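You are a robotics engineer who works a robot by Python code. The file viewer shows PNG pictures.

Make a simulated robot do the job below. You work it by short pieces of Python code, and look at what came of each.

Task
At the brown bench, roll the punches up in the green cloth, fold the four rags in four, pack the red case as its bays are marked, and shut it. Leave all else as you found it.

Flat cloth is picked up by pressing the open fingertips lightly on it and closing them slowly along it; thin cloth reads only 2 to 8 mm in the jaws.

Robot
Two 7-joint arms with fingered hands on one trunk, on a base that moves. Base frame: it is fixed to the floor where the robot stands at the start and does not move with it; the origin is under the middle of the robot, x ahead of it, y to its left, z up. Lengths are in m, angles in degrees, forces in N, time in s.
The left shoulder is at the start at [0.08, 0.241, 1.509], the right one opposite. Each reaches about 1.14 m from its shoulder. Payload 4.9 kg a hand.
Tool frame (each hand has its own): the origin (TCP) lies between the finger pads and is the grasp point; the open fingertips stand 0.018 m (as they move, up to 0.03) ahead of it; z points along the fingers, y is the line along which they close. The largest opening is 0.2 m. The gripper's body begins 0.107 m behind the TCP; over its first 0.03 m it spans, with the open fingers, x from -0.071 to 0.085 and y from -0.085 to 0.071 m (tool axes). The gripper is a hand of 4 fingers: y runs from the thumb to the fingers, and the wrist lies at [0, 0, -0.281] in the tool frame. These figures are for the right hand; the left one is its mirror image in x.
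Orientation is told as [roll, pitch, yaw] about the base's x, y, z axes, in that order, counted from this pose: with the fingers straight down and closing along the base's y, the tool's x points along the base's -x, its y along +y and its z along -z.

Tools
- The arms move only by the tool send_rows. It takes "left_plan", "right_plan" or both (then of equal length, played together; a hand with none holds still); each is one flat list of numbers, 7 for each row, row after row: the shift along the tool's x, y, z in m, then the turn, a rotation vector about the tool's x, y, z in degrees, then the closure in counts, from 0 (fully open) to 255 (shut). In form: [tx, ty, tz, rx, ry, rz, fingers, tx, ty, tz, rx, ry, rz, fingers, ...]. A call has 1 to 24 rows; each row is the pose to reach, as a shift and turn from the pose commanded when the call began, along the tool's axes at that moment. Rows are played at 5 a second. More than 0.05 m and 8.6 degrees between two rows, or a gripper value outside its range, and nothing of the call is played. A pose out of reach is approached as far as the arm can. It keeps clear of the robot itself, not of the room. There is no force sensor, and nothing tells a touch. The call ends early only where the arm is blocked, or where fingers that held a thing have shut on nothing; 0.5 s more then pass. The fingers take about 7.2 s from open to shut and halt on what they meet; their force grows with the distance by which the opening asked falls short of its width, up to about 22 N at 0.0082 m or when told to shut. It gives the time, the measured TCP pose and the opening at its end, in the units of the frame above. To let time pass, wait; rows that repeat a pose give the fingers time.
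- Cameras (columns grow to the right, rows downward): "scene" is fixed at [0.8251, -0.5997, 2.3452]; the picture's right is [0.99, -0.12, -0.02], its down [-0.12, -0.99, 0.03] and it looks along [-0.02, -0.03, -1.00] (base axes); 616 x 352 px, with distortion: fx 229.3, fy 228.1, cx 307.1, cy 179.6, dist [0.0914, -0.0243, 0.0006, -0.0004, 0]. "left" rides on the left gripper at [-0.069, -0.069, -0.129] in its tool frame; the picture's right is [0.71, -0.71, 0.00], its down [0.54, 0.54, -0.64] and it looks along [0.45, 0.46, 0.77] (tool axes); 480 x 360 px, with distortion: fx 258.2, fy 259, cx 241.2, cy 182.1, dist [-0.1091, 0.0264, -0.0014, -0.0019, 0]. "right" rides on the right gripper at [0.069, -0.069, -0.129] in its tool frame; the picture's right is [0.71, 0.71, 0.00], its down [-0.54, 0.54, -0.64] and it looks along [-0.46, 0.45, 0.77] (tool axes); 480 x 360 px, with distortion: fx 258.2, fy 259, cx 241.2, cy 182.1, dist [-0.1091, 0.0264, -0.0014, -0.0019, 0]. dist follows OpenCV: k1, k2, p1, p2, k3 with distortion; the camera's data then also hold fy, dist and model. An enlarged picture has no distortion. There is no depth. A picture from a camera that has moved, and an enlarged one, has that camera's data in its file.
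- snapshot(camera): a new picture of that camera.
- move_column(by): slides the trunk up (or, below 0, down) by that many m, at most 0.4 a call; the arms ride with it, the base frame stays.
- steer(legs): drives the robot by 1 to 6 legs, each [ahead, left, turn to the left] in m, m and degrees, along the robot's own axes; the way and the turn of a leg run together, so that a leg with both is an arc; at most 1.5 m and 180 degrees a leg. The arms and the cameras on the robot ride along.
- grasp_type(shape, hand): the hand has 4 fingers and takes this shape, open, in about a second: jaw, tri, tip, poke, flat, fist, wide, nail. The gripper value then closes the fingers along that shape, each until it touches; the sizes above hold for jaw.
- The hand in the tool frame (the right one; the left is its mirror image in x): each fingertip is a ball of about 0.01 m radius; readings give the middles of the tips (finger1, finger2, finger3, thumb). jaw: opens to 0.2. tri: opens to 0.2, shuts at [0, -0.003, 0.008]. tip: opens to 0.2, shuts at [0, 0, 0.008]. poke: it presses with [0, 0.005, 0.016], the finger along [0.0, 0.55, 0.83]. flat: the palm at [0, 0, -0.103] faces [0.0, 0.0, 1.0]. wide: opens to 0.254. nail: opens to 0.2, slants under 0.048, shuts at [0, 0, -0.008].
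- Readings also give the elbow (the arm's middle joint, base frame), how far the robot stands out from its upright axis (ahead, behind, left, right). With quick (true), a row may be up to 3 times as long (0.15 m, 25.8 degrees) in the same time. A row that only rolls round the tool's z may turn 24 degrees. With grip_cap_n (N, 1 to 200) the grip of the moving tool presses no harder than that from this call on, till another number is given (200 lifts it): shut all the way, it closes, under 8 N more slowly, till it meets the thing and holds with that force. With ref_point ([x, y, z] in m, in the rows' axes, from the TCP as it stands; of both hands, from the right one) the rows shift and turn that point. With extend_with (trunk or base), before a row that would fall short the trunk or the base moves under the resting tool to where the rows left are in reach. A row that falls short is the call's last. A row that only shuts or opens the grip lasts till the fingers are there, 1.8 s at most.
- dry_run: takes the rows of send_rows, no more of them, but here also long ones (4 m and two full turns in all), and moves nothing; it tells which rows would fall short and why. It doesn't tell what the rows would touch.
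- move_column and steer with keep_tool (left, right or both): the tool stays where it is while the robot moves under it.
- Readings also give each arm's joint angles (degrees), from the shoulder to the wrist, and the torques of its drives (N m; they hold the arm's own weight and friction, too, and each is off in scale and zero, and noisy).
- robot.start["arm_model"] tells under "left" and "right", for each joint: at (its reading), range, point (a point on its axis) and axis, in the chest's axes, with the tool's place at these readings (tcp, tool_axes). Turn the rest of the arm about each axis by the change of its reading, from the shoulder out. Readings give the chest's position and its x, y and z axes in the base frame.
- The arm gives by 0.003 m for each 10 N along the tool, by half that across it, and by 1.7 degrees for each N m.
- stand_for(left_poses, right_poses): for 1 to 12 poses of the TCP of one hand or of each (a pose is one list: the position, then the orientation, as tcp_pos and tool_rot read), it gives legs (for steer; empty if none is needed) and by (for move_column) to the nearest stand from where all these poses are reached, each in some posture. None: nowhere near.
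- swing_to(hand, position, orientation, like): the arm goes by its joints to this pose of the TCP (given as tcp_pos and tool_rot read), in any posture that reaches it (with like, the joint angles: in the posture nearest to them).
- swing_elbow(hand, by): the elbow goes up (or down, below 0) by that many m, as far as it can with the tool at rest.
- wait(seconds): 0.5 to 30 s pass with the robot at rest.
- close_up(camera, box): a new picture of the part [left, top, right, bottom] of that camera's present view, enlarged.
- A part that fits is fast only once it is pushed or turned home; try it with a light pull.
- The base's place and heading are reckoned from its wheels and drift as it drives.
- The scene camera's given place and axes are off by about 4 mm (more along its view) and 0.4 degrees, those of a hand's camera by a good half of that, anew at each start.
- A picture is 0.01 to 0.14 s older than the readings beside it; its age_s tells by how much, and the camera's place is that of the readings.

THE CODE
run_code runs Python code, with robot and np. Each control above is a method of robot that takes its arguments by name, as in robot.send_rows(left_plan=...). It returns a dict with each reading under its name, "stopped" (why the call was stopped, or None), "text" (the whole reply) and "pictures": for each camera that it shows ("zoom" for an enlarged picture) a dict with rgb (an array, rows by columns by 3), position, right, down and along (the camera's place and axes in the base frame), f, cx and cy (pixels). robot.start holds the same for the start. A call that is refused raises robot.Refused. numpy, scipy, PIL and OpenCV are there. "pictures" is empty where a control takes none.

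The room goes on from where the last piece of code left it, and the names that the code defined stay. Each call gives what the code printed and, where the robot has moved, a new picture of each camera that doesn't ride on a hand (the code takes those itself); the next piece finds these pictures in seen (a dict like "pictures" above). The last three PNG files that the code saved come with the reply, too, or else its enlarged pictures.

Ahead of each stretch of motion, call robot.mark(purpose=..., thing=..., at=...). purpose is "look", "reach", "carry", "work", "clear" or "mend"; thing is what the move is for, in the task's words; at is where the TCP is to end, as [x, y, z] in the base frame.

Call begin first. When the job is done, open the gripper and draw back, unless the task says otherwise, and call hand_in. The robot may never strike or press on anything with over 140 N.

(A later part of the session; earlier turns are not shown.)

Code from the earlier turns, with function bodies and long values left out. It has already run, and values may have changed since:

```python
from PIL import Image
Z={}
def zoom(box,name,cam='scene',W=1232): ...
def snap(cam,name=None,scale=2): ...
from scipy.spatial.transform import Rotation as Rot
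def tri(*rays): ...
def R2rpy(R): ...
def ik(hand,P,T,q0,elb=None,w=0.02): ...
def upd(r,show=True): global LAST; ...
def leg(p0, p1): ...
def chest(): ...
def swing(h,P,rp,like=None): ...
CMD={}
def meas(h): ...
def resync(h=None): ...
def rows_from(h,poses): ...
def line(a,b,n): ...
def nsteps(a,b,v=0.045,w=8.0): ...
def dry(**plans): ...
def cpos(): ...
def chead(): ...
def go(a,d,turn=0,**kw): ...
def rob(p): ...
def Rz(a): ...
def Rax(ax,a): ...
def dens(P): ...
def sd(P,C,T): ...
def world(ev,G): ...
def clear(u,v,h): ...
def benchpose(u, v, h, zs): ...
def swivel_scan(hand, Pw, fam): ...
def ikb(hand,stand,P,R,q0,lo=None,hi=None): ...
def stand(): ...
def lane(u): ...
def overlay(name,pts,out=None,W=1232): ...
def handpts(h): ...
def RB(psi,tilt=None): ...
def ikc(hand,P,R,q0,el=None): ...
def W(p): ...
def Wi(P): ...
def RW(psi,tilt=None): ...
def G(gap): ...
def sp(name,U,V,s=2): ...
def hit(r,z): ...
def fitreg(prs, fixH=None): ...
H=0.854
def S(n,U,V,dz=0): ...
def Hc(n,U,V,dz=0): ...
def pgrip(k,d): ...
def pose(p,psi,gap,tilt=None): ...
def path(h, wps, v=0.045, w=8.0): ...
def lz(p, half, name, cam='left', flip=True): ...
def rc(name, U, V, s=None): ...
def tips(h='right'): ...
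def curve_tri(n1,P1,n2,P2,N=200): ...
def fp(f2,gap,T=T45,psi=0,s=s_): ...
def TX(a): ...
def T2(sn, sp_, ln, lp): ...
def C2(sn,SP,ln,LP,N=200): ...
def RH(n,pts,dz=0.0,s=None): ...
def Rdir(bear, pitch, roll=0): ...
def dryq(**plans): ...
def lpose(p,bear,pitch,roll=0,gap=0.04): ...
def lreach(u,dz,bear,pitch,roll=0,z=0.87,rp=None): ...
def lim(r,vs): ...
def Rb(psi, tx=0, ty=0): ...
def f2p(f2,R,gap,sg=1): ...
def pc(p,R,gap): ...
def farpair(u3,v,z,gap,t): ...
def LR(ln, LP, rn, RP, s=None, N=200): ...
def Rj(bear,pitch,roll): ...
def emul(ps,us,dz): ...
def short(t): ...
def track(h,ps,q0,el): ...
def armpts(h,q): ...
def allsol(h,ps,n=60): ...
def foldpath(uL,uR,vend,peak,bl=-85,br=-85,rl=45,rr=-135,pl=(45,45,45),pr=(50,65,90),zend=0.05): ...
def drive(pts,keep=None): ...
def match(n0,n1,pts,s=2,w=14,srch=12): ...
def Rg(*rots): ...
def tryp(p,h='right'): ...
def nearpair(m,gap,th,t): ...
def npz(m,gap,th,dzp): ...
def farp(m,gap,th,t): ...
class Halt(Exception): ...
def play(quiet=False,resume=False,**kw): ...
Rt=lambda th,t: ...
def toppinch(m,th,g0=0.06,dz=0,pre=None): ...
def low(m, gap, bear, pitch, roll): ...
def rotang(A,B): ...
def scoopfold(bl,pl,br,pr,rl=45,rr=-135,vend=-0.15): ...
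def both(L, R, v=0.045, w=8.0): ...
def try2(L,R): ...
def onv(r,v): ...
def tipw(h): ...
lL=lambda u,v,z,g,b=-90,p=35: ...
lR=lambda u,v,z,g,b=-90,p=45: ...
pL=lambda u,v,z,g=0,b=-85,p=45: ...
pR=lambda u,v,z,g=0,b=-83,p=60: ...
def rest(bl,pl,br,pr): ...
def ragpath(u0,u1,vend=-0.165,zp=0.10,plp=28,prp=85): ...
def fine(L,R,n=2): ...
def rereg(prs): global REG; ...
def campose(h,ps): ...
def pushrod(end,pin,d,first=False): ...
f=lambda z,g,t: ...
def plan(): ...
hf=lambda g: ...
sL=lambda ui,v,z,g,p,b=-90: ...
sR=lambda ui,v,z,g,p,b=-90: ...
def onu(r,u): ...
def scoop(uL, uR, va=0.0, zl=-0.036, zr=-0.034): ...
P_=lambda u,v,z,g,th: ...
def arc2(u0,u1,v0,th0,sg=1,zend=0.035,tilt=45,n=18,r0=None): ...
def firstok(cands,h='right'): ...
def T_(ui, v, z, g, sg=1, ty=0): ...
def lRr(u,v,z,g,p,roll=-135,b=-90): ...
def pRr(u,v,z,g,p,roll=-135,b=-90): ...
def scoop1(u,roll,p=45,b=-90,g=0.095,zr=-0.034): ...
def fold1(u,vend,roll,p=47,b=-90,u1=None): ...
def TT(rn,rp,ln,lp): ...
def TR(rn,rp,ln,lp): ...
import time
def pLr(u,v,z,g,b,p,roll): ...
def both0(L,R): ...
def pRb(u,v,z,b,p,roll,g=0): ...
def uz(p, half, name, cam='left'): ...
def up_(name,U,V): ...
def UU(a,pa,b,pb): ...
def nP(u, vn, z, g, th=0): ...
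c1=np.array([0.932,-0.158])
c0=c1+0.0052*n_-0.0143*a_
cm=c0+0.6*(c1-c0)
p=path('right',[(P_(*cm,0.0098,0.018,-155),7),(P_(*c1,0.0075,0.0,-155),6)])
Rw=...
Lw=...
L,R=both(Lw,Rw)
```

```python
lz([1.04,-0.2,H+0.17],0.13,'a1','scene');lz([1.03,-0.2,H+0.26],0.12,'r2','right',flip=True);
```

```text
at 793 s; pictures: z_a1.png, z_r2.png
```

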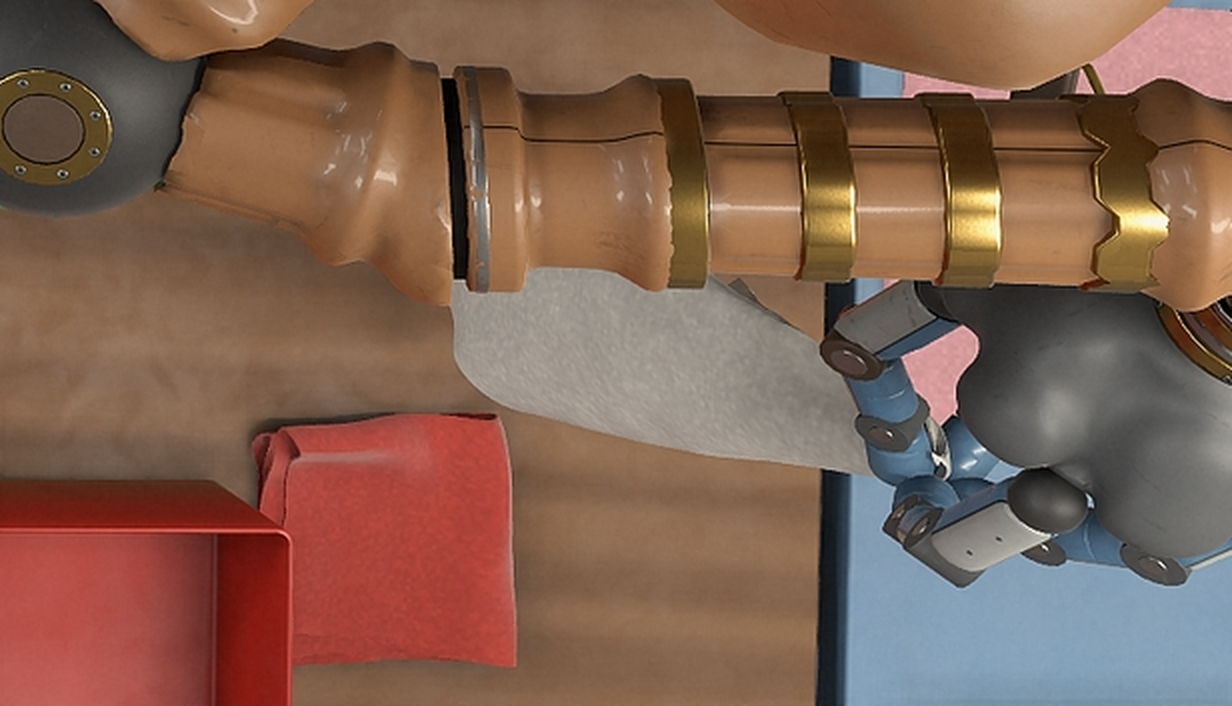

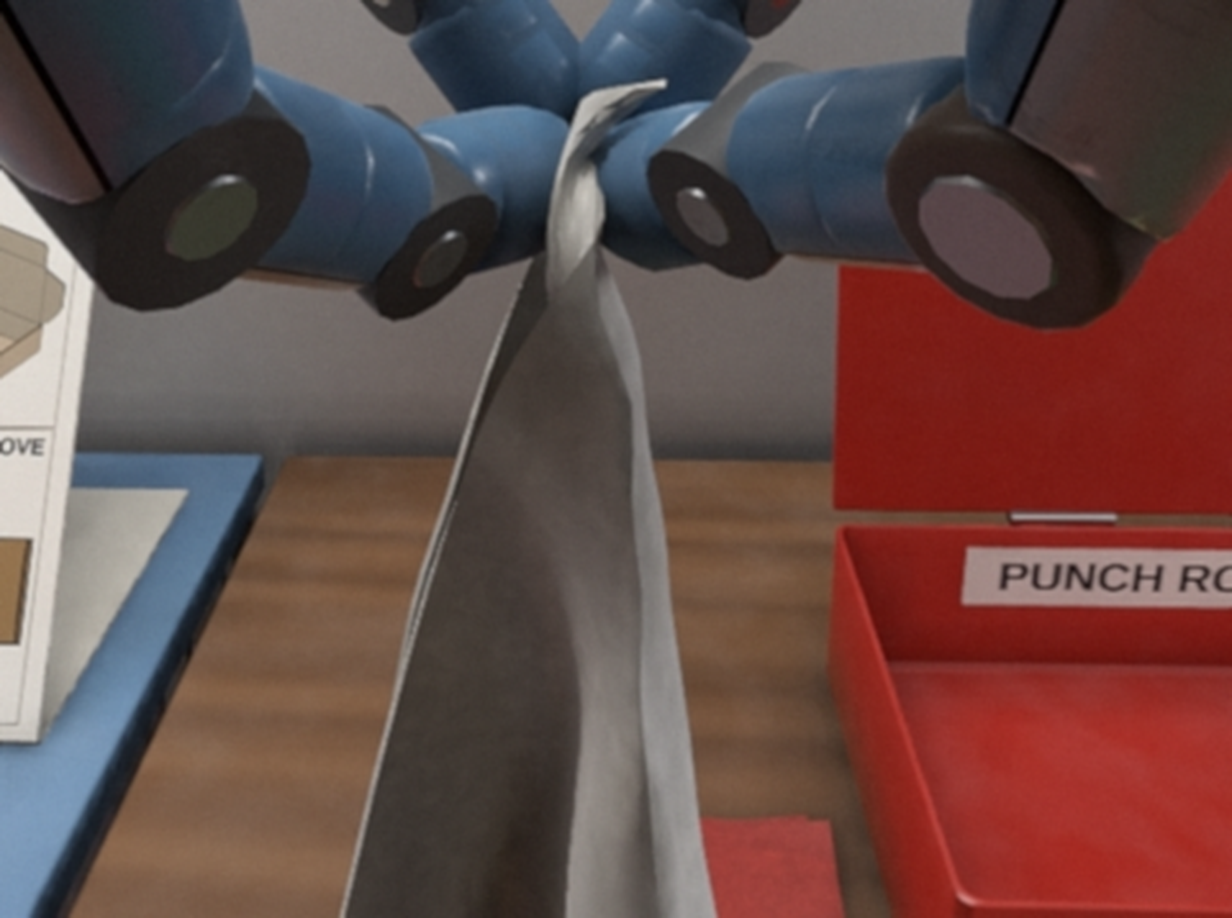

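```python
X=onv(up_('u1',300,620),-0.19)+[0,0,H];print(X)
z=uz(X,0.05,'u2')
im=np.array(Image.open('z_u2.png')).astype(float);im=np.clip((im-25)*3.0,0,255).astype(np.uint8);Image.fromarray(im).save('z_u2e.png')
```

```text
[ 1.0881 -0.19    1.0174]
at 793 s; pictures: z_u2.png, z_u2e.png
```

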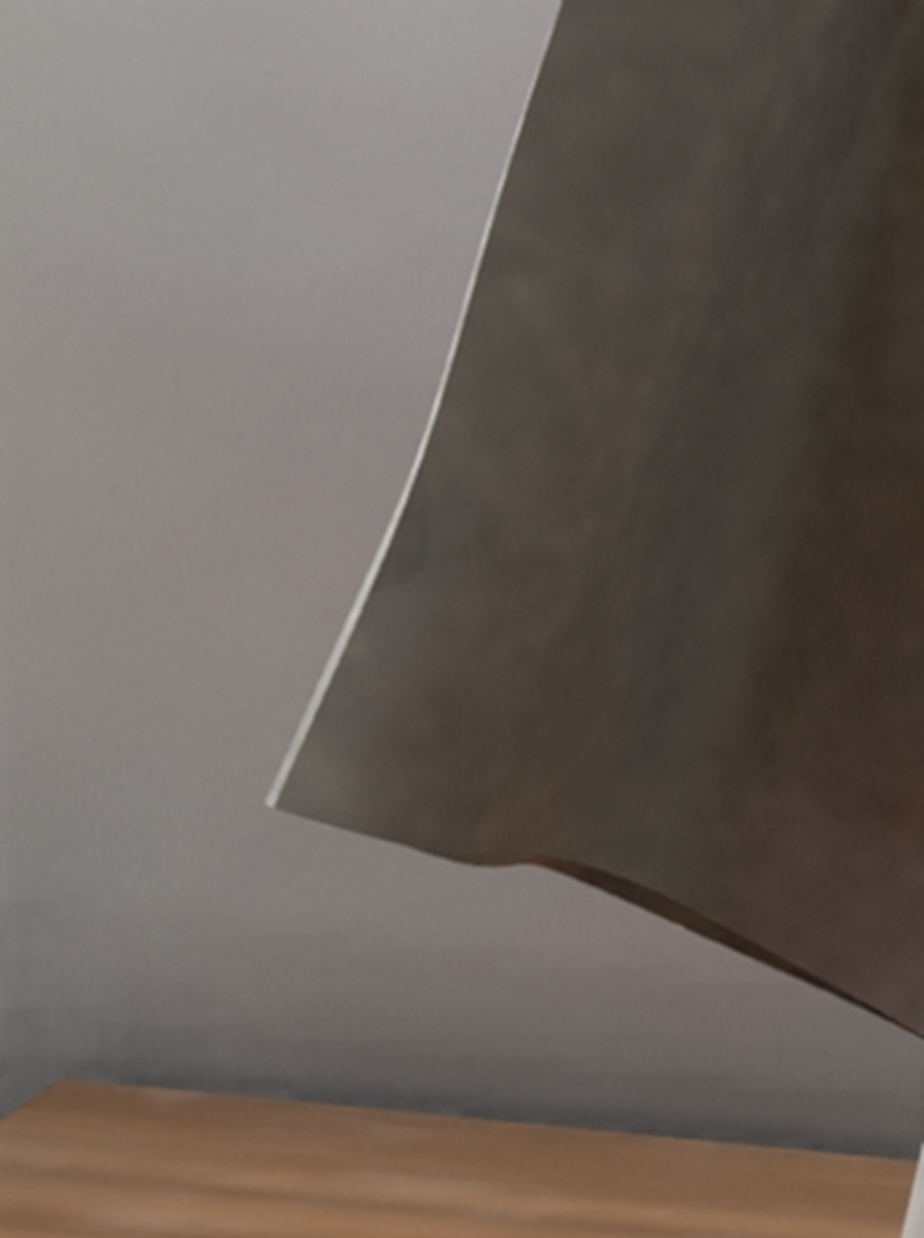

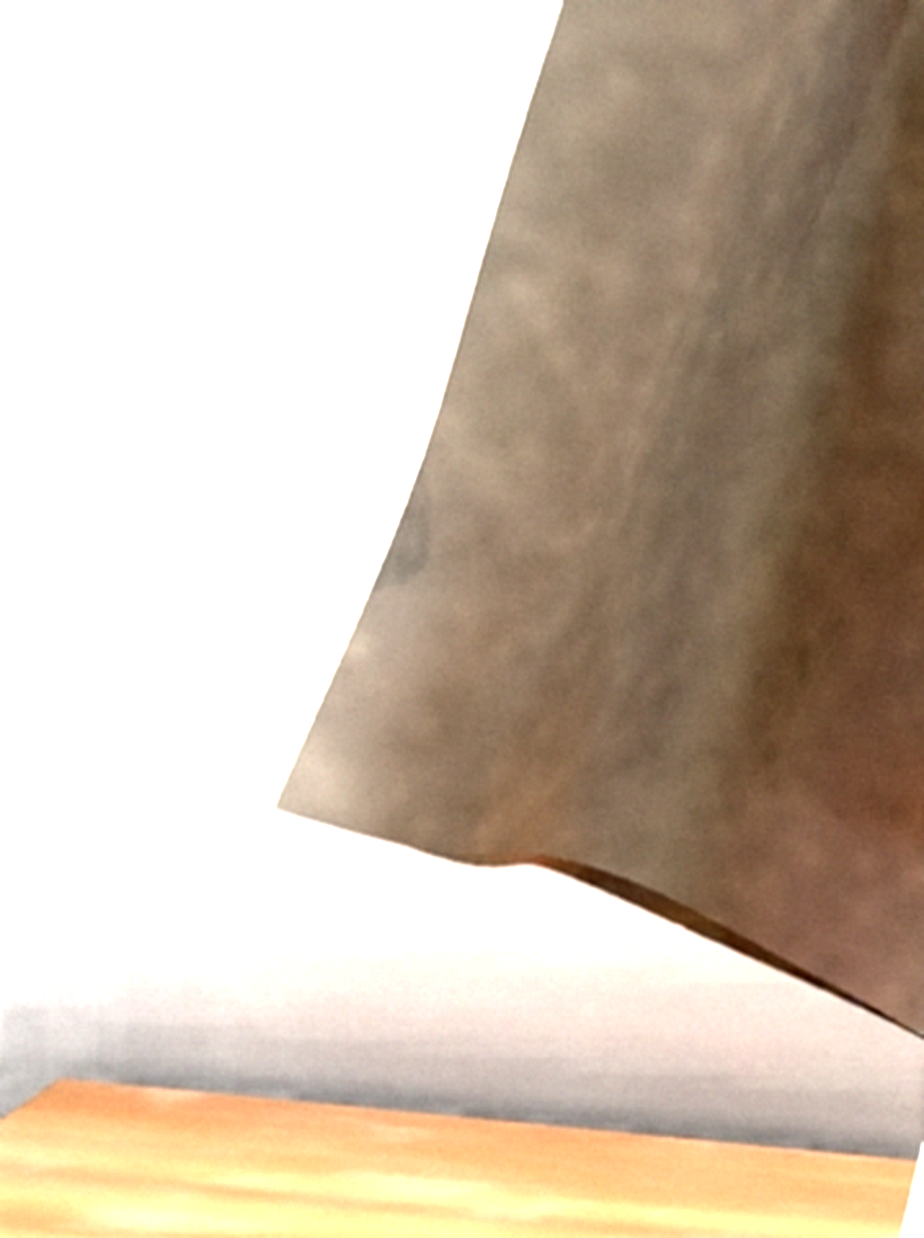

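```python
p=firstok([[(pRb(1.04,-0.205,0.37,-88,55,-115),12)]])
if p:
    play(right=p,resume=True);time.sleep(3)
```

```text
cand 0 12
right t 795.9 tcp [ 1.0392 -0.2003  1.2309] err [-0.6  0.2  0.3] gap 0.0198 q [0.0, -61.0, 93.9, 144.7, 37.1, -111.3, -39.0]
at 796 s; pictures: scene
```

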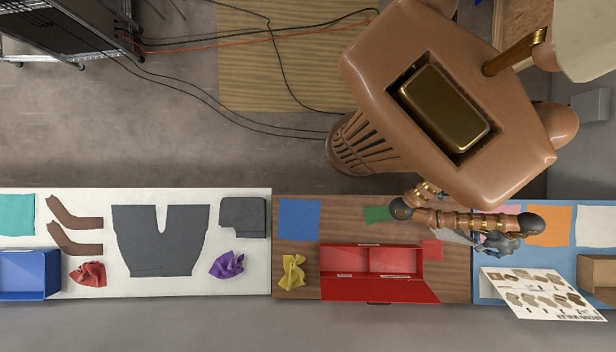

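```python
time.sleep(3);snap('right','r1');uz([1.04,-0.16,H+0.17],0.13,'u1');
```

```text
at 798 s; pictures: s_r1.png, z_u1.png
```

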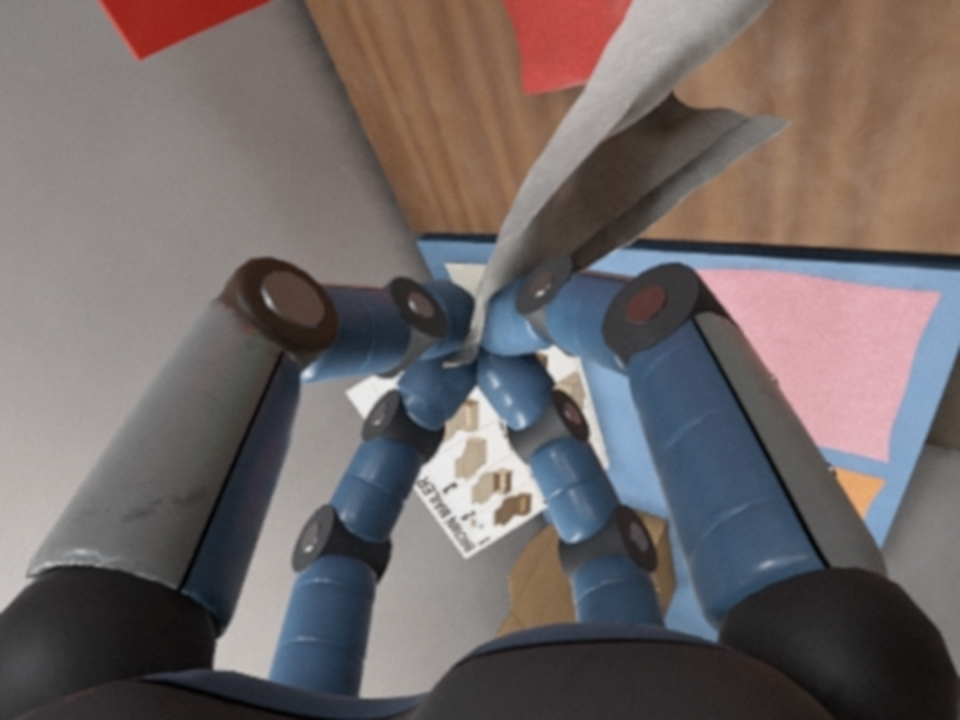

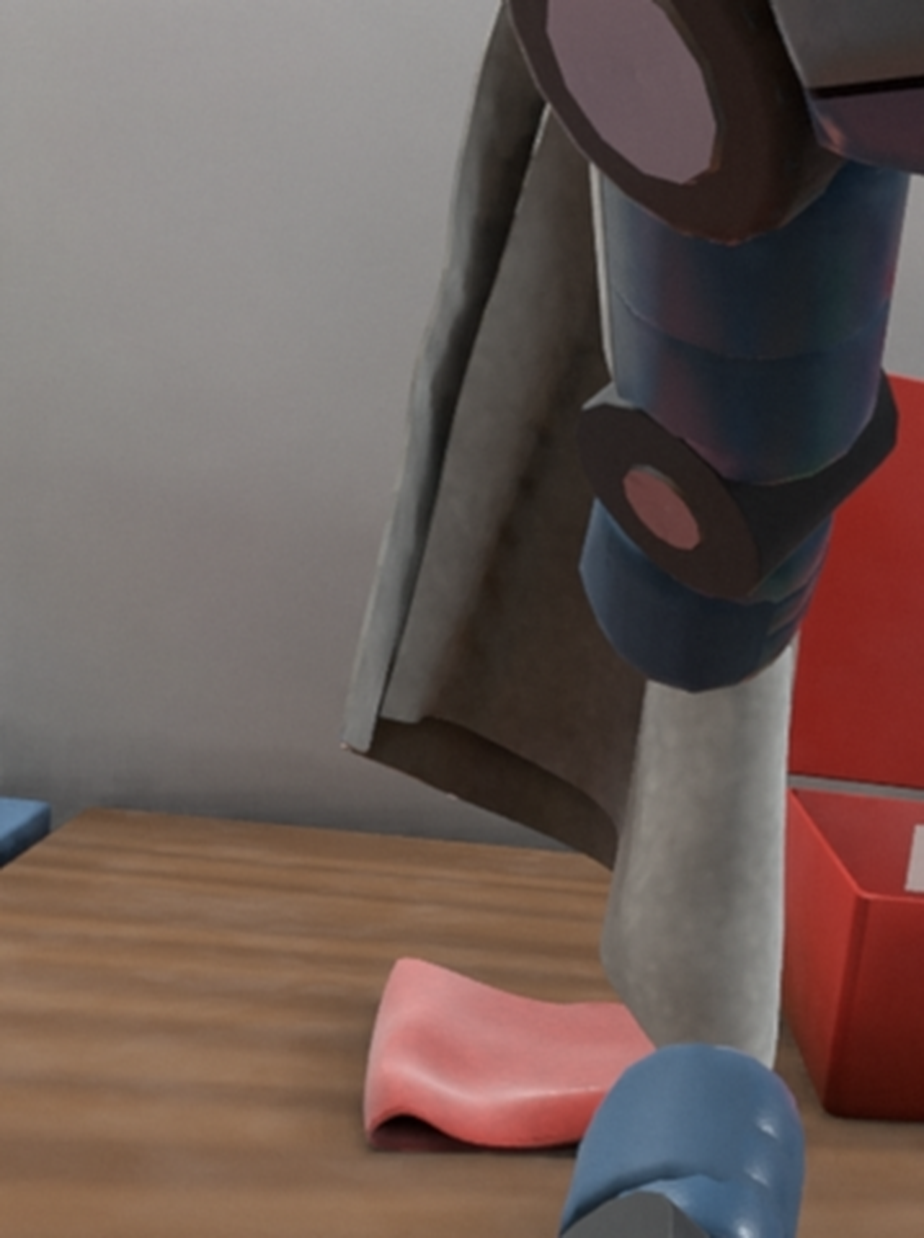

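```python
X,e=tri(up_('u1',375,730),rc('r1',770,120,2));X=Wi(X);print(X-[0,0,H],e)
uz(X+[0,0,0.02],0.05,'u2');lz(X+[0,0,0.02],0.06,'r3','right',flip=False);
```

```text
[ 1.0637 -0.1632  0.1464] [0.0023617753327747452, 0.002361775332774679]
at 798 s; pictures: z_u2.png, z_r3.png
```

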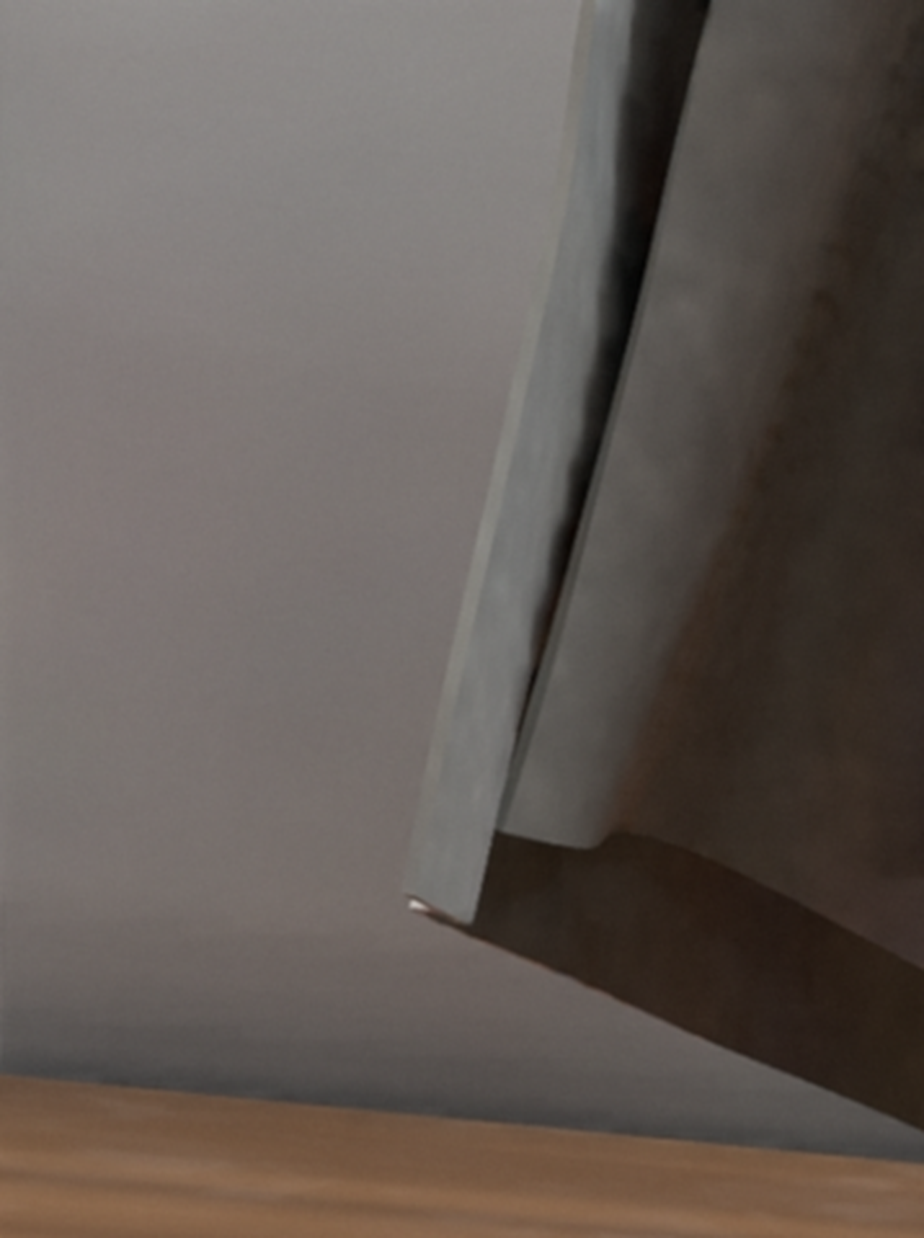

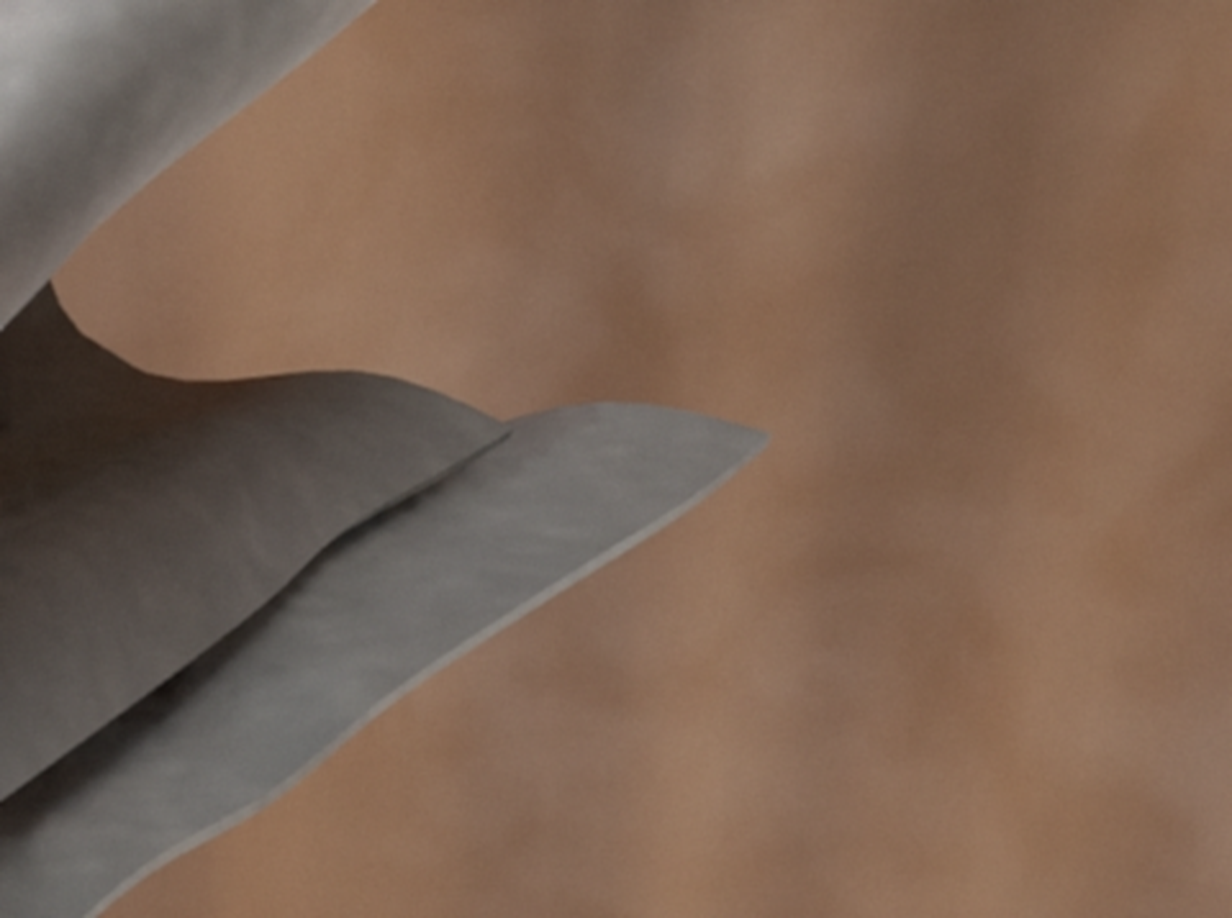

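```python
def UR(un,pu,rn,pr,s=None):
    X,e=tri(up_(un,*pu),rc(rn,pr[0],pr[1],s));X=Wi(X)-[0,0,H];print(X.round(4),round(e[0],4));return X
UR('u2',(405,893),'r3',(768,436));UR('u2',(497,830),'r3',(512,428));UR('u2',(472,922),'r3',(600,402));UR('u2',(595,848),'r3',(350,371));UR('u2',(500,470),'r3',(400,695));UR('u2',(600,440),'r3',(200,655))
zoom([215,40,365,190],'r4','right');
```

```text
[ 1.0676 -0.1525  0.1449] 0.001
[ 1.0632 -0.1736  0.1476] 0.001
[ 1.0642 -0.1676  0.1403] 0.0013
[ 1.0566 -0.1889  0.1445] 0.0015
[ 1.0691 -0.1748  0.1808] 0.005
[ 1.0627 -0.1914  0.1835] 0.005
r4 {'f': 585.4, 'cx': 121.4, 'cy': 339.7} (358, 480, 3)
at 798 s; pictures: z_r4.png
```

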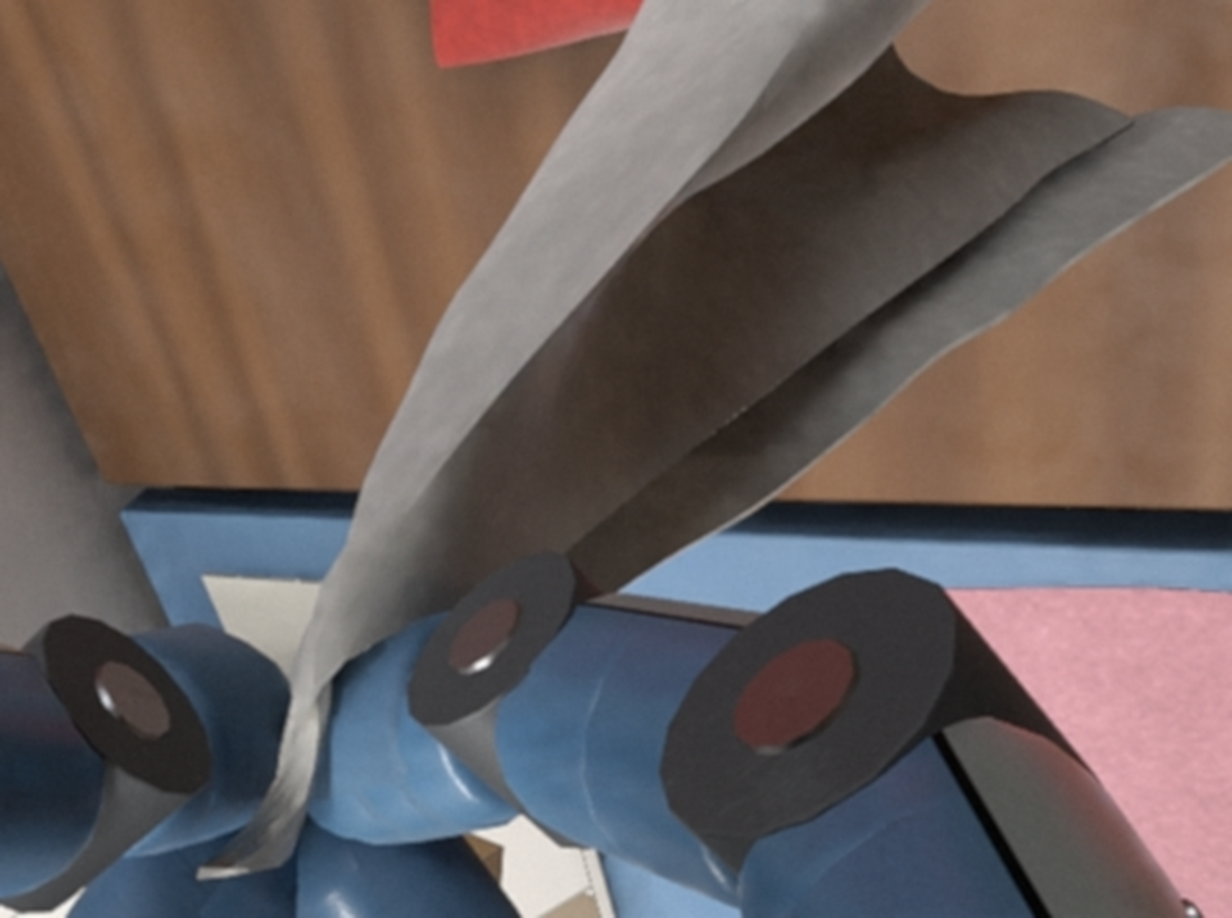

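```python
O_=np.array([1.0676,-0.1525,0.1449]);bL,pL_=-98,28
fw=np.array([np.cos(np.radians(bL))*np.cos(np.radians(pL_)),np.sin(np.radians(bL))*np.cos(np.radians(pL_)),-np.sin(np.radians(pL_))])
lf=np.array([-np.sin(np.radians(bL)),np.cos(np.radians(bL)),0]);upv=np.cross(fw,lf)
print(fw,lf,upv,[(np.array(q)-O_)@np.array([fw,lf,upv]).T for q in [(1.0632,-0.1736,0.1476),(1.0566,-0.1889,0.1445),(1.0691,-0.1748,0.1808),(1.0627,-0.1914,0.1835)]])
def LP(f,l,u_,g):
    # f,l: place of the +u pair relative to the outer corner; u_: height of the pinch middle along the edge
    return pLr(*(O_+f*fw+(l-hf(g))*lf+u_*upv),g,bL,pL_,135)
wp=[LP(-0.04,-0.013,0.032,0.028),(LP(0.003,-0.013,0.032,0.028),3),(LP(0.006,0.014,0.032,0.028),4),(LP(0.036,0.012,0.032,0.028),4),(LP(0.038,0.003,0.032,0.0),6)]
print(tryp(path('left',wp),'left'))
```

```text
[-0.1229 -0.8744 -0.4695] [ 0.9903 -0.1392  0.    ] [-0.0653 -0.4649  0.8829] [array([ 0.0177, -0.0014,  0.0125]), array([ 0.0334, -0.0058,  0.0173]), array([0.0025, 0.0046, 0.042 ]), array([0.0165, 0.0006, 0.0525])]
True
at 798 s; pictures: scene
```

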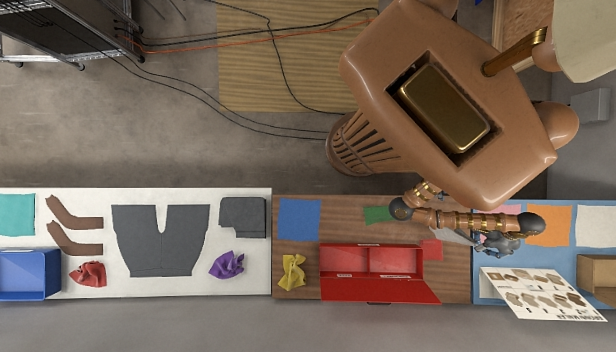

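```python
robot.mark(purpose='reach',thing='white rag',at=[float(x) for x in LP(0.038,0.003,0.032,0.0)[0]])
p=path('left',[(LP(-0.035,-0.013,0.032,0.028),8),(LP(0.003,-0.013,0.032,0.028),4),(LP(0.005,0.013,0.032,0.028),6)])
if tryp(p,'left'):
    play(left=p,resume=True);time.sleep(2);print(tipw('left'))
    uz([1.07,-0.17,H+0.16],0.06,'u2');lz([1.07,-0.17,H+0.16],0.07,'r3','right',flip=False)
```

```text
left t 802.3 tcp [ 1.0618 -0.164   1.029 ] err [-0.5  0.3  0.4] gap 0.0282 q [-68.0, 72.9, -114.6, 45.4, 2.6, 22.2, -55.2]
[[ 1.0785 -0.1656  0.1561]
 [ 1.0449 -0.1607  0.1573]
 [ 1.0427 -0.1766  0.1859]
 [ 1.0753 -0.1809  0.1853]]
at 805 s; pictures: scene, z_u2.png, z_r3.png
```

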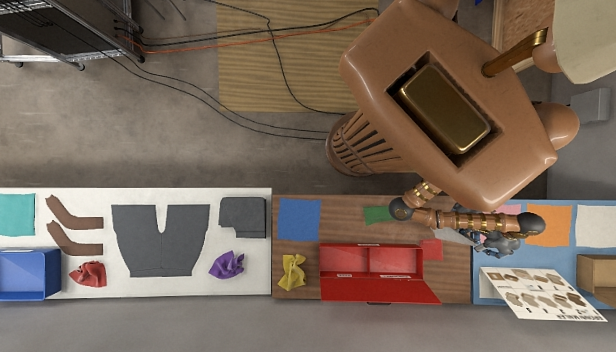

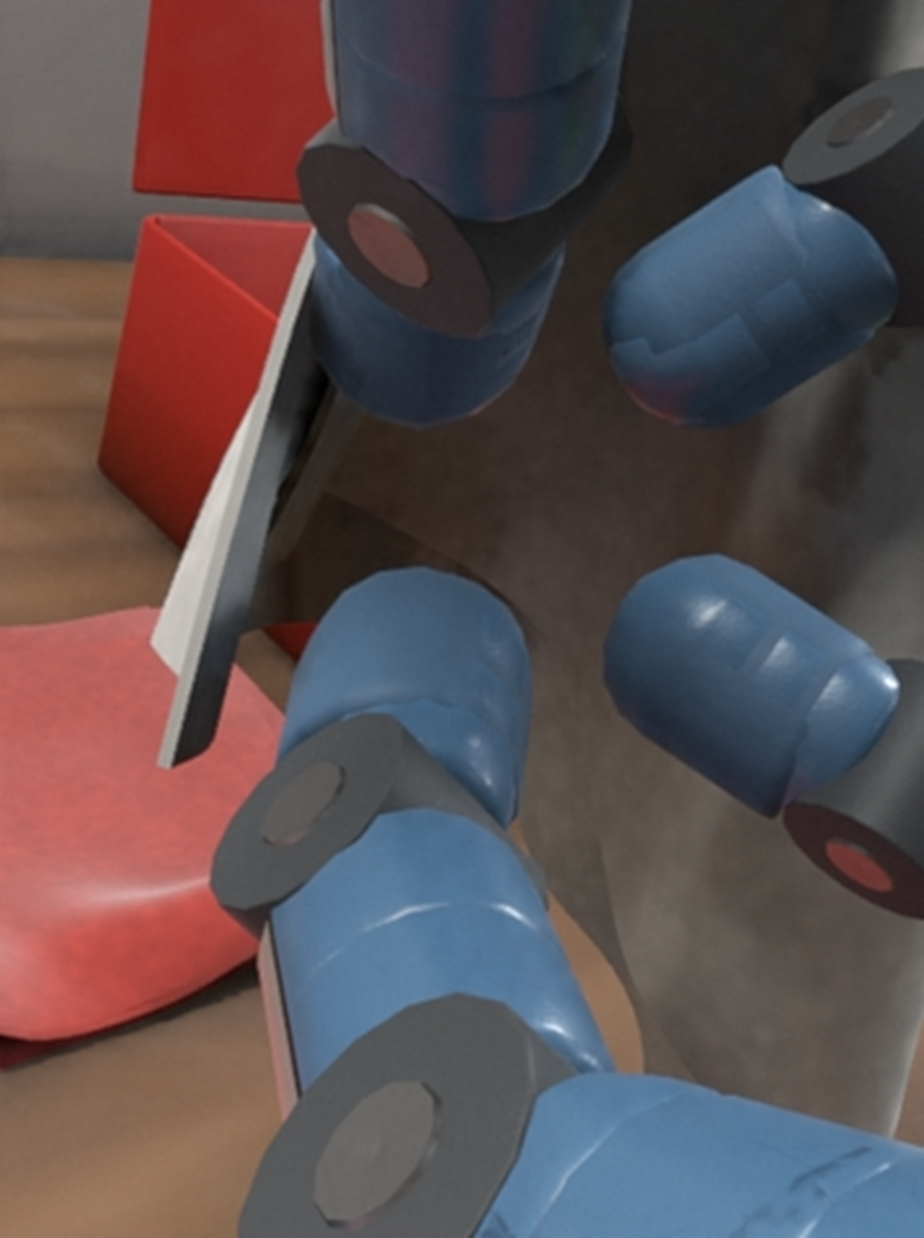

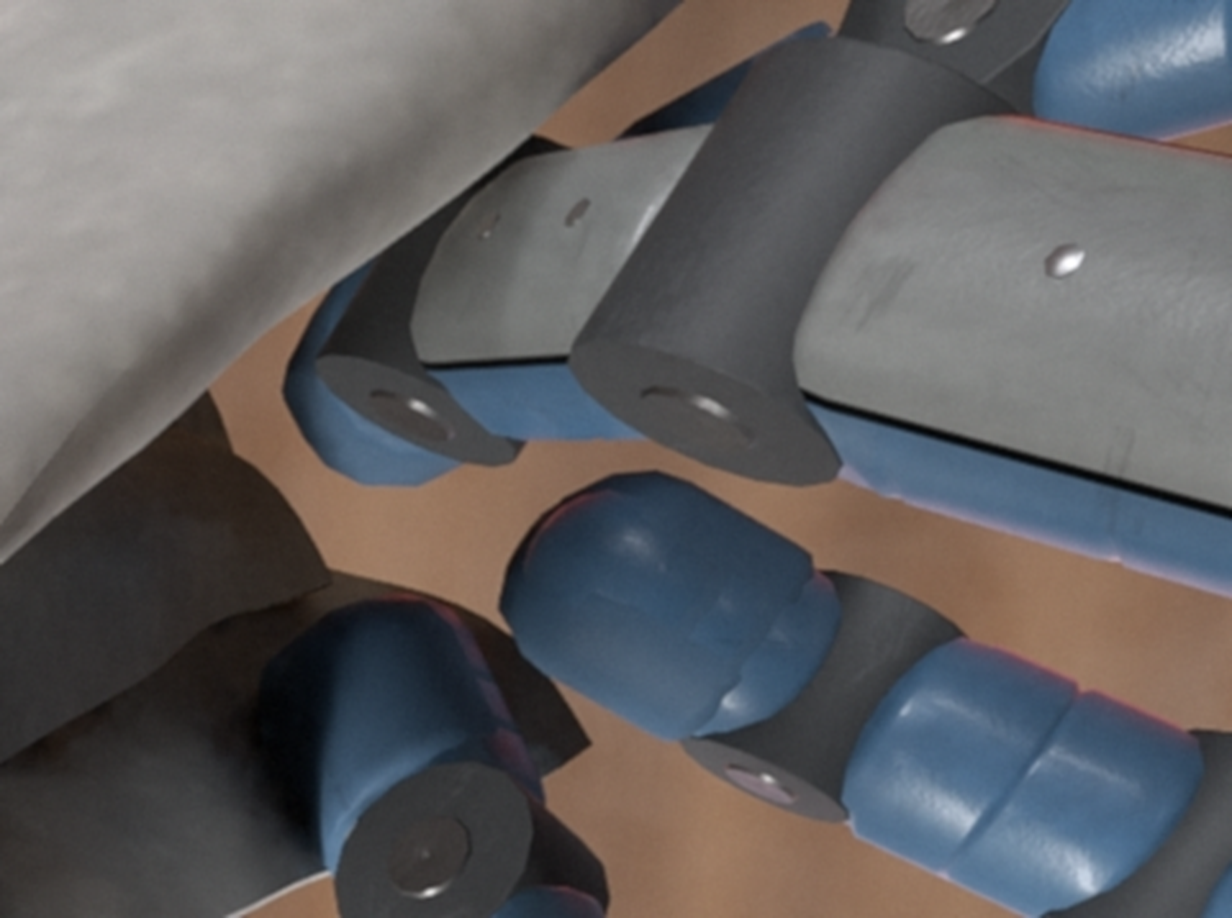

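```python
zoom([235,30,415,165],'r4','right');snap('left','l1')
Z['u1x']=Z['u1']
def curve_match(un,UP,rn,RP,N=300):
    UP=np.array(UP,float);c=np.r_[0,np.cumsum(np.linalg.norm(np.diff(UP,axis=0),axis=1))];t=np.linspace(0,c[-1],N);Q=np.c_[np.interp(t,c,UP[:,0]),np.interp(t,c,UP[:,1])]
    R2=[up_(un,*q) for q in Q]
    for p in RP:
        r1=rc(rn,p[0],p[1],2);res=[tri(r1,r) for r in R2];k=int(np.argmin([e[0] for _,e in res]));print(p,(Wi(res[k][0])-[0,0,H]).round(4),round(res[k][1][0],4))
print('inner');curve_match('u1',[(383,718),(412,600),(440,480),(480,310),(520,190),(545,110)],'r1',[(750,118),(700,153),(650,193),(610,226),(580,250)])
print('outer');curve_match('u1',[(345,745),(380,560),(410,410),(435,310),(460,170),(503,5)],'r1',[(788,123),(745,156),(700,187),(660,220),(620,248)])
```

```text
r4 {'f': 627.4, 'cx': 17.2, 'cy': 399.7} (358, 480, 3)
inner
(750, 118) [ 1.059  -0.1709  0.1603] 0.0
(700, 153) [ 1.0519 -0.1809  0.2182] 0.0
(650, 193) [ 1.0405 -0.1824  0.2786] 0.0
(610, 226) [ 1.046  -0.1988  0.2846] 0.0056
(580, 250) [ 1.0502 -0.2117  0.2897] 0.0099
outer
(788, 123) [ 1.0645 -0.1523  0.1563] 0.0
(745, 156) [ 1.0609 -0.1638  0.2033] 0.0
(700, 187) [ 1.057  -0.1742  0.2423] 0.0
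(660, 220) [ 1.0535 -0.1803  0.2772] 0.0
(620, 248) [ 1.0521 -0.1891  0.2988] 0.0013
at 805 s; pictures: z_r4.png, s_l1.png
```

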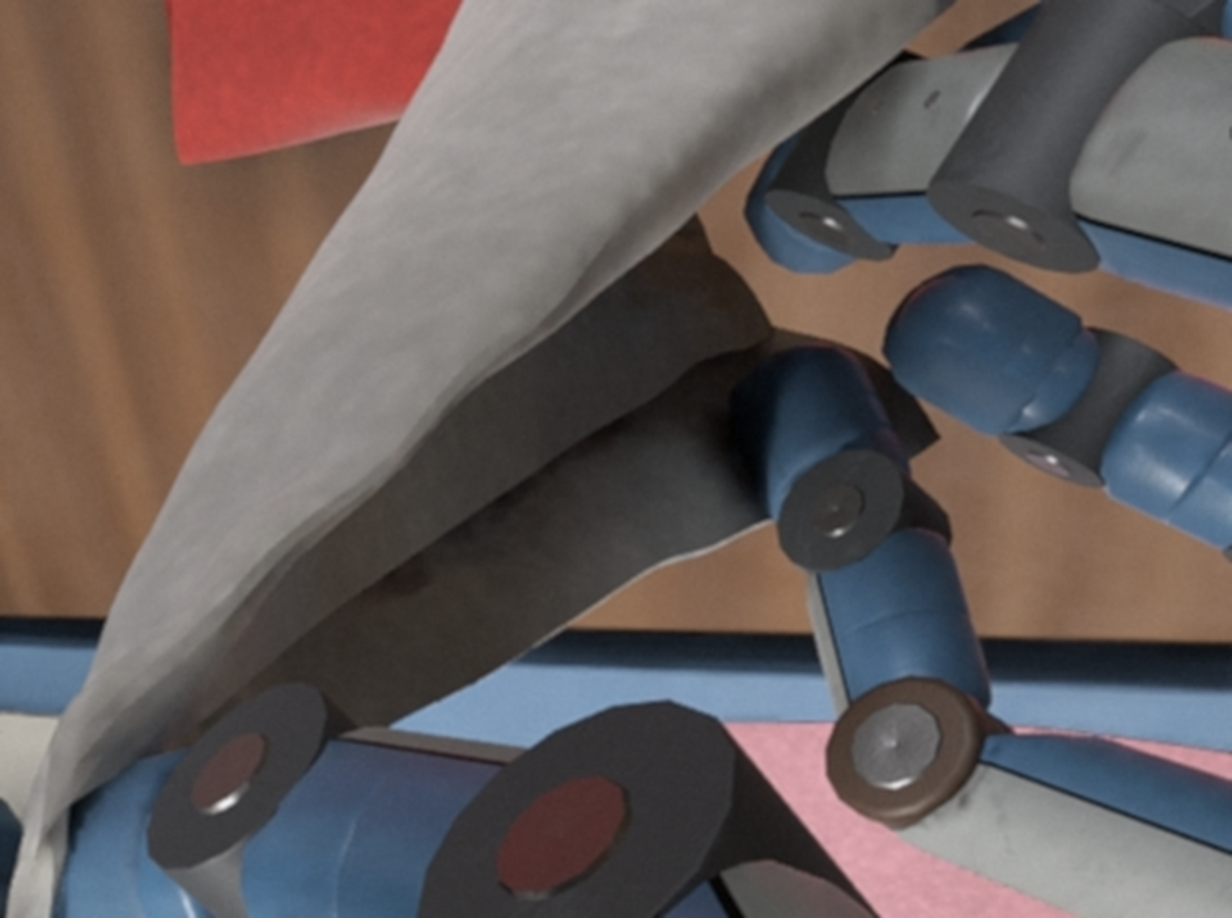

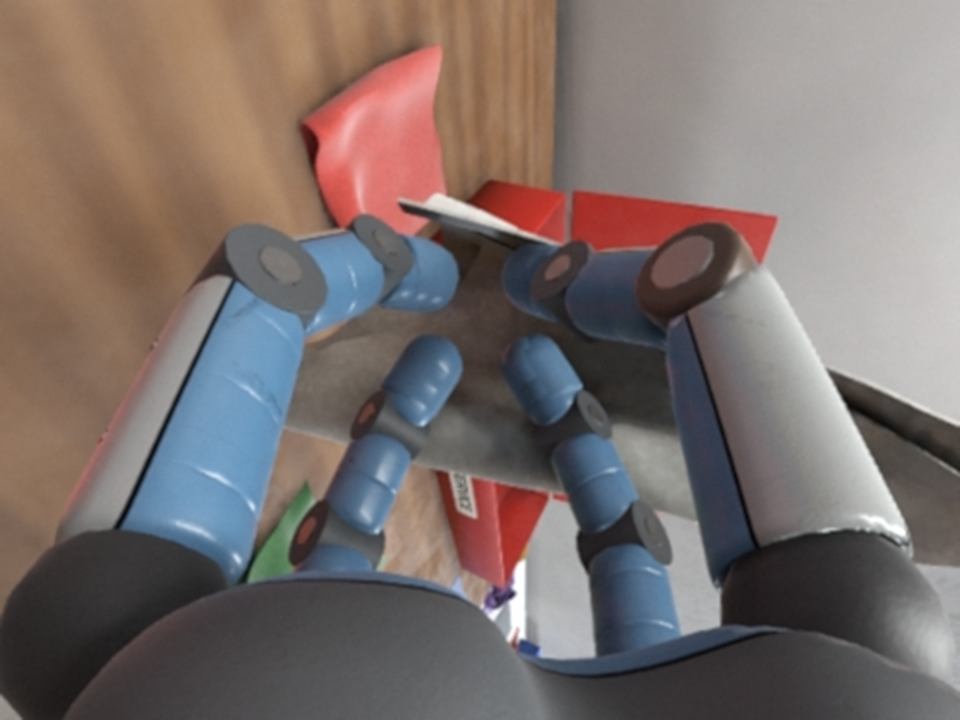

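```python
p=path('left',[(LP(0.0,-0.008,0.032,0.028),4),(LP(-0.028,-0.005,0.028,0.028),3),(LP(-0.028,0.018,0.022,0.03),3)])
if tryp(p,'left'):
    play(left=p,resume=True);time.sleep(3)
```

```text
left t 807.5 tcp [ 1.0712 -0.1306  1.0364] err [0.1 0.8 1.2] gap 0.0294 q [-62.6, 74.8, -116.6, 52.7, 4.8, 20.5, -57.7]
at 808 s; pictures: scene
```

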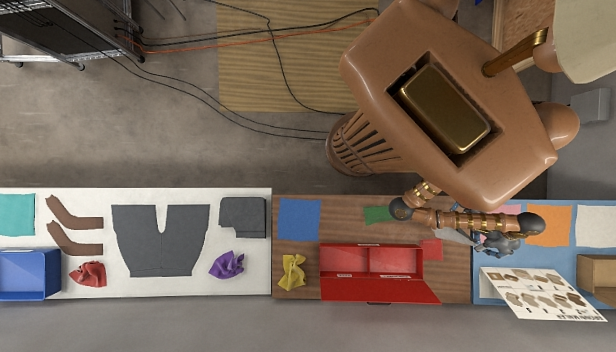

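```python
time.sleep(3);uz([1.065,-0.16,H+0.16],0.06,'u2');lz([1.065,-0.165,H+0.16],0.07,'r3','right',flip=False);
```

```text
at 812 s; pictures: z_u2.png, z_r3.png
```

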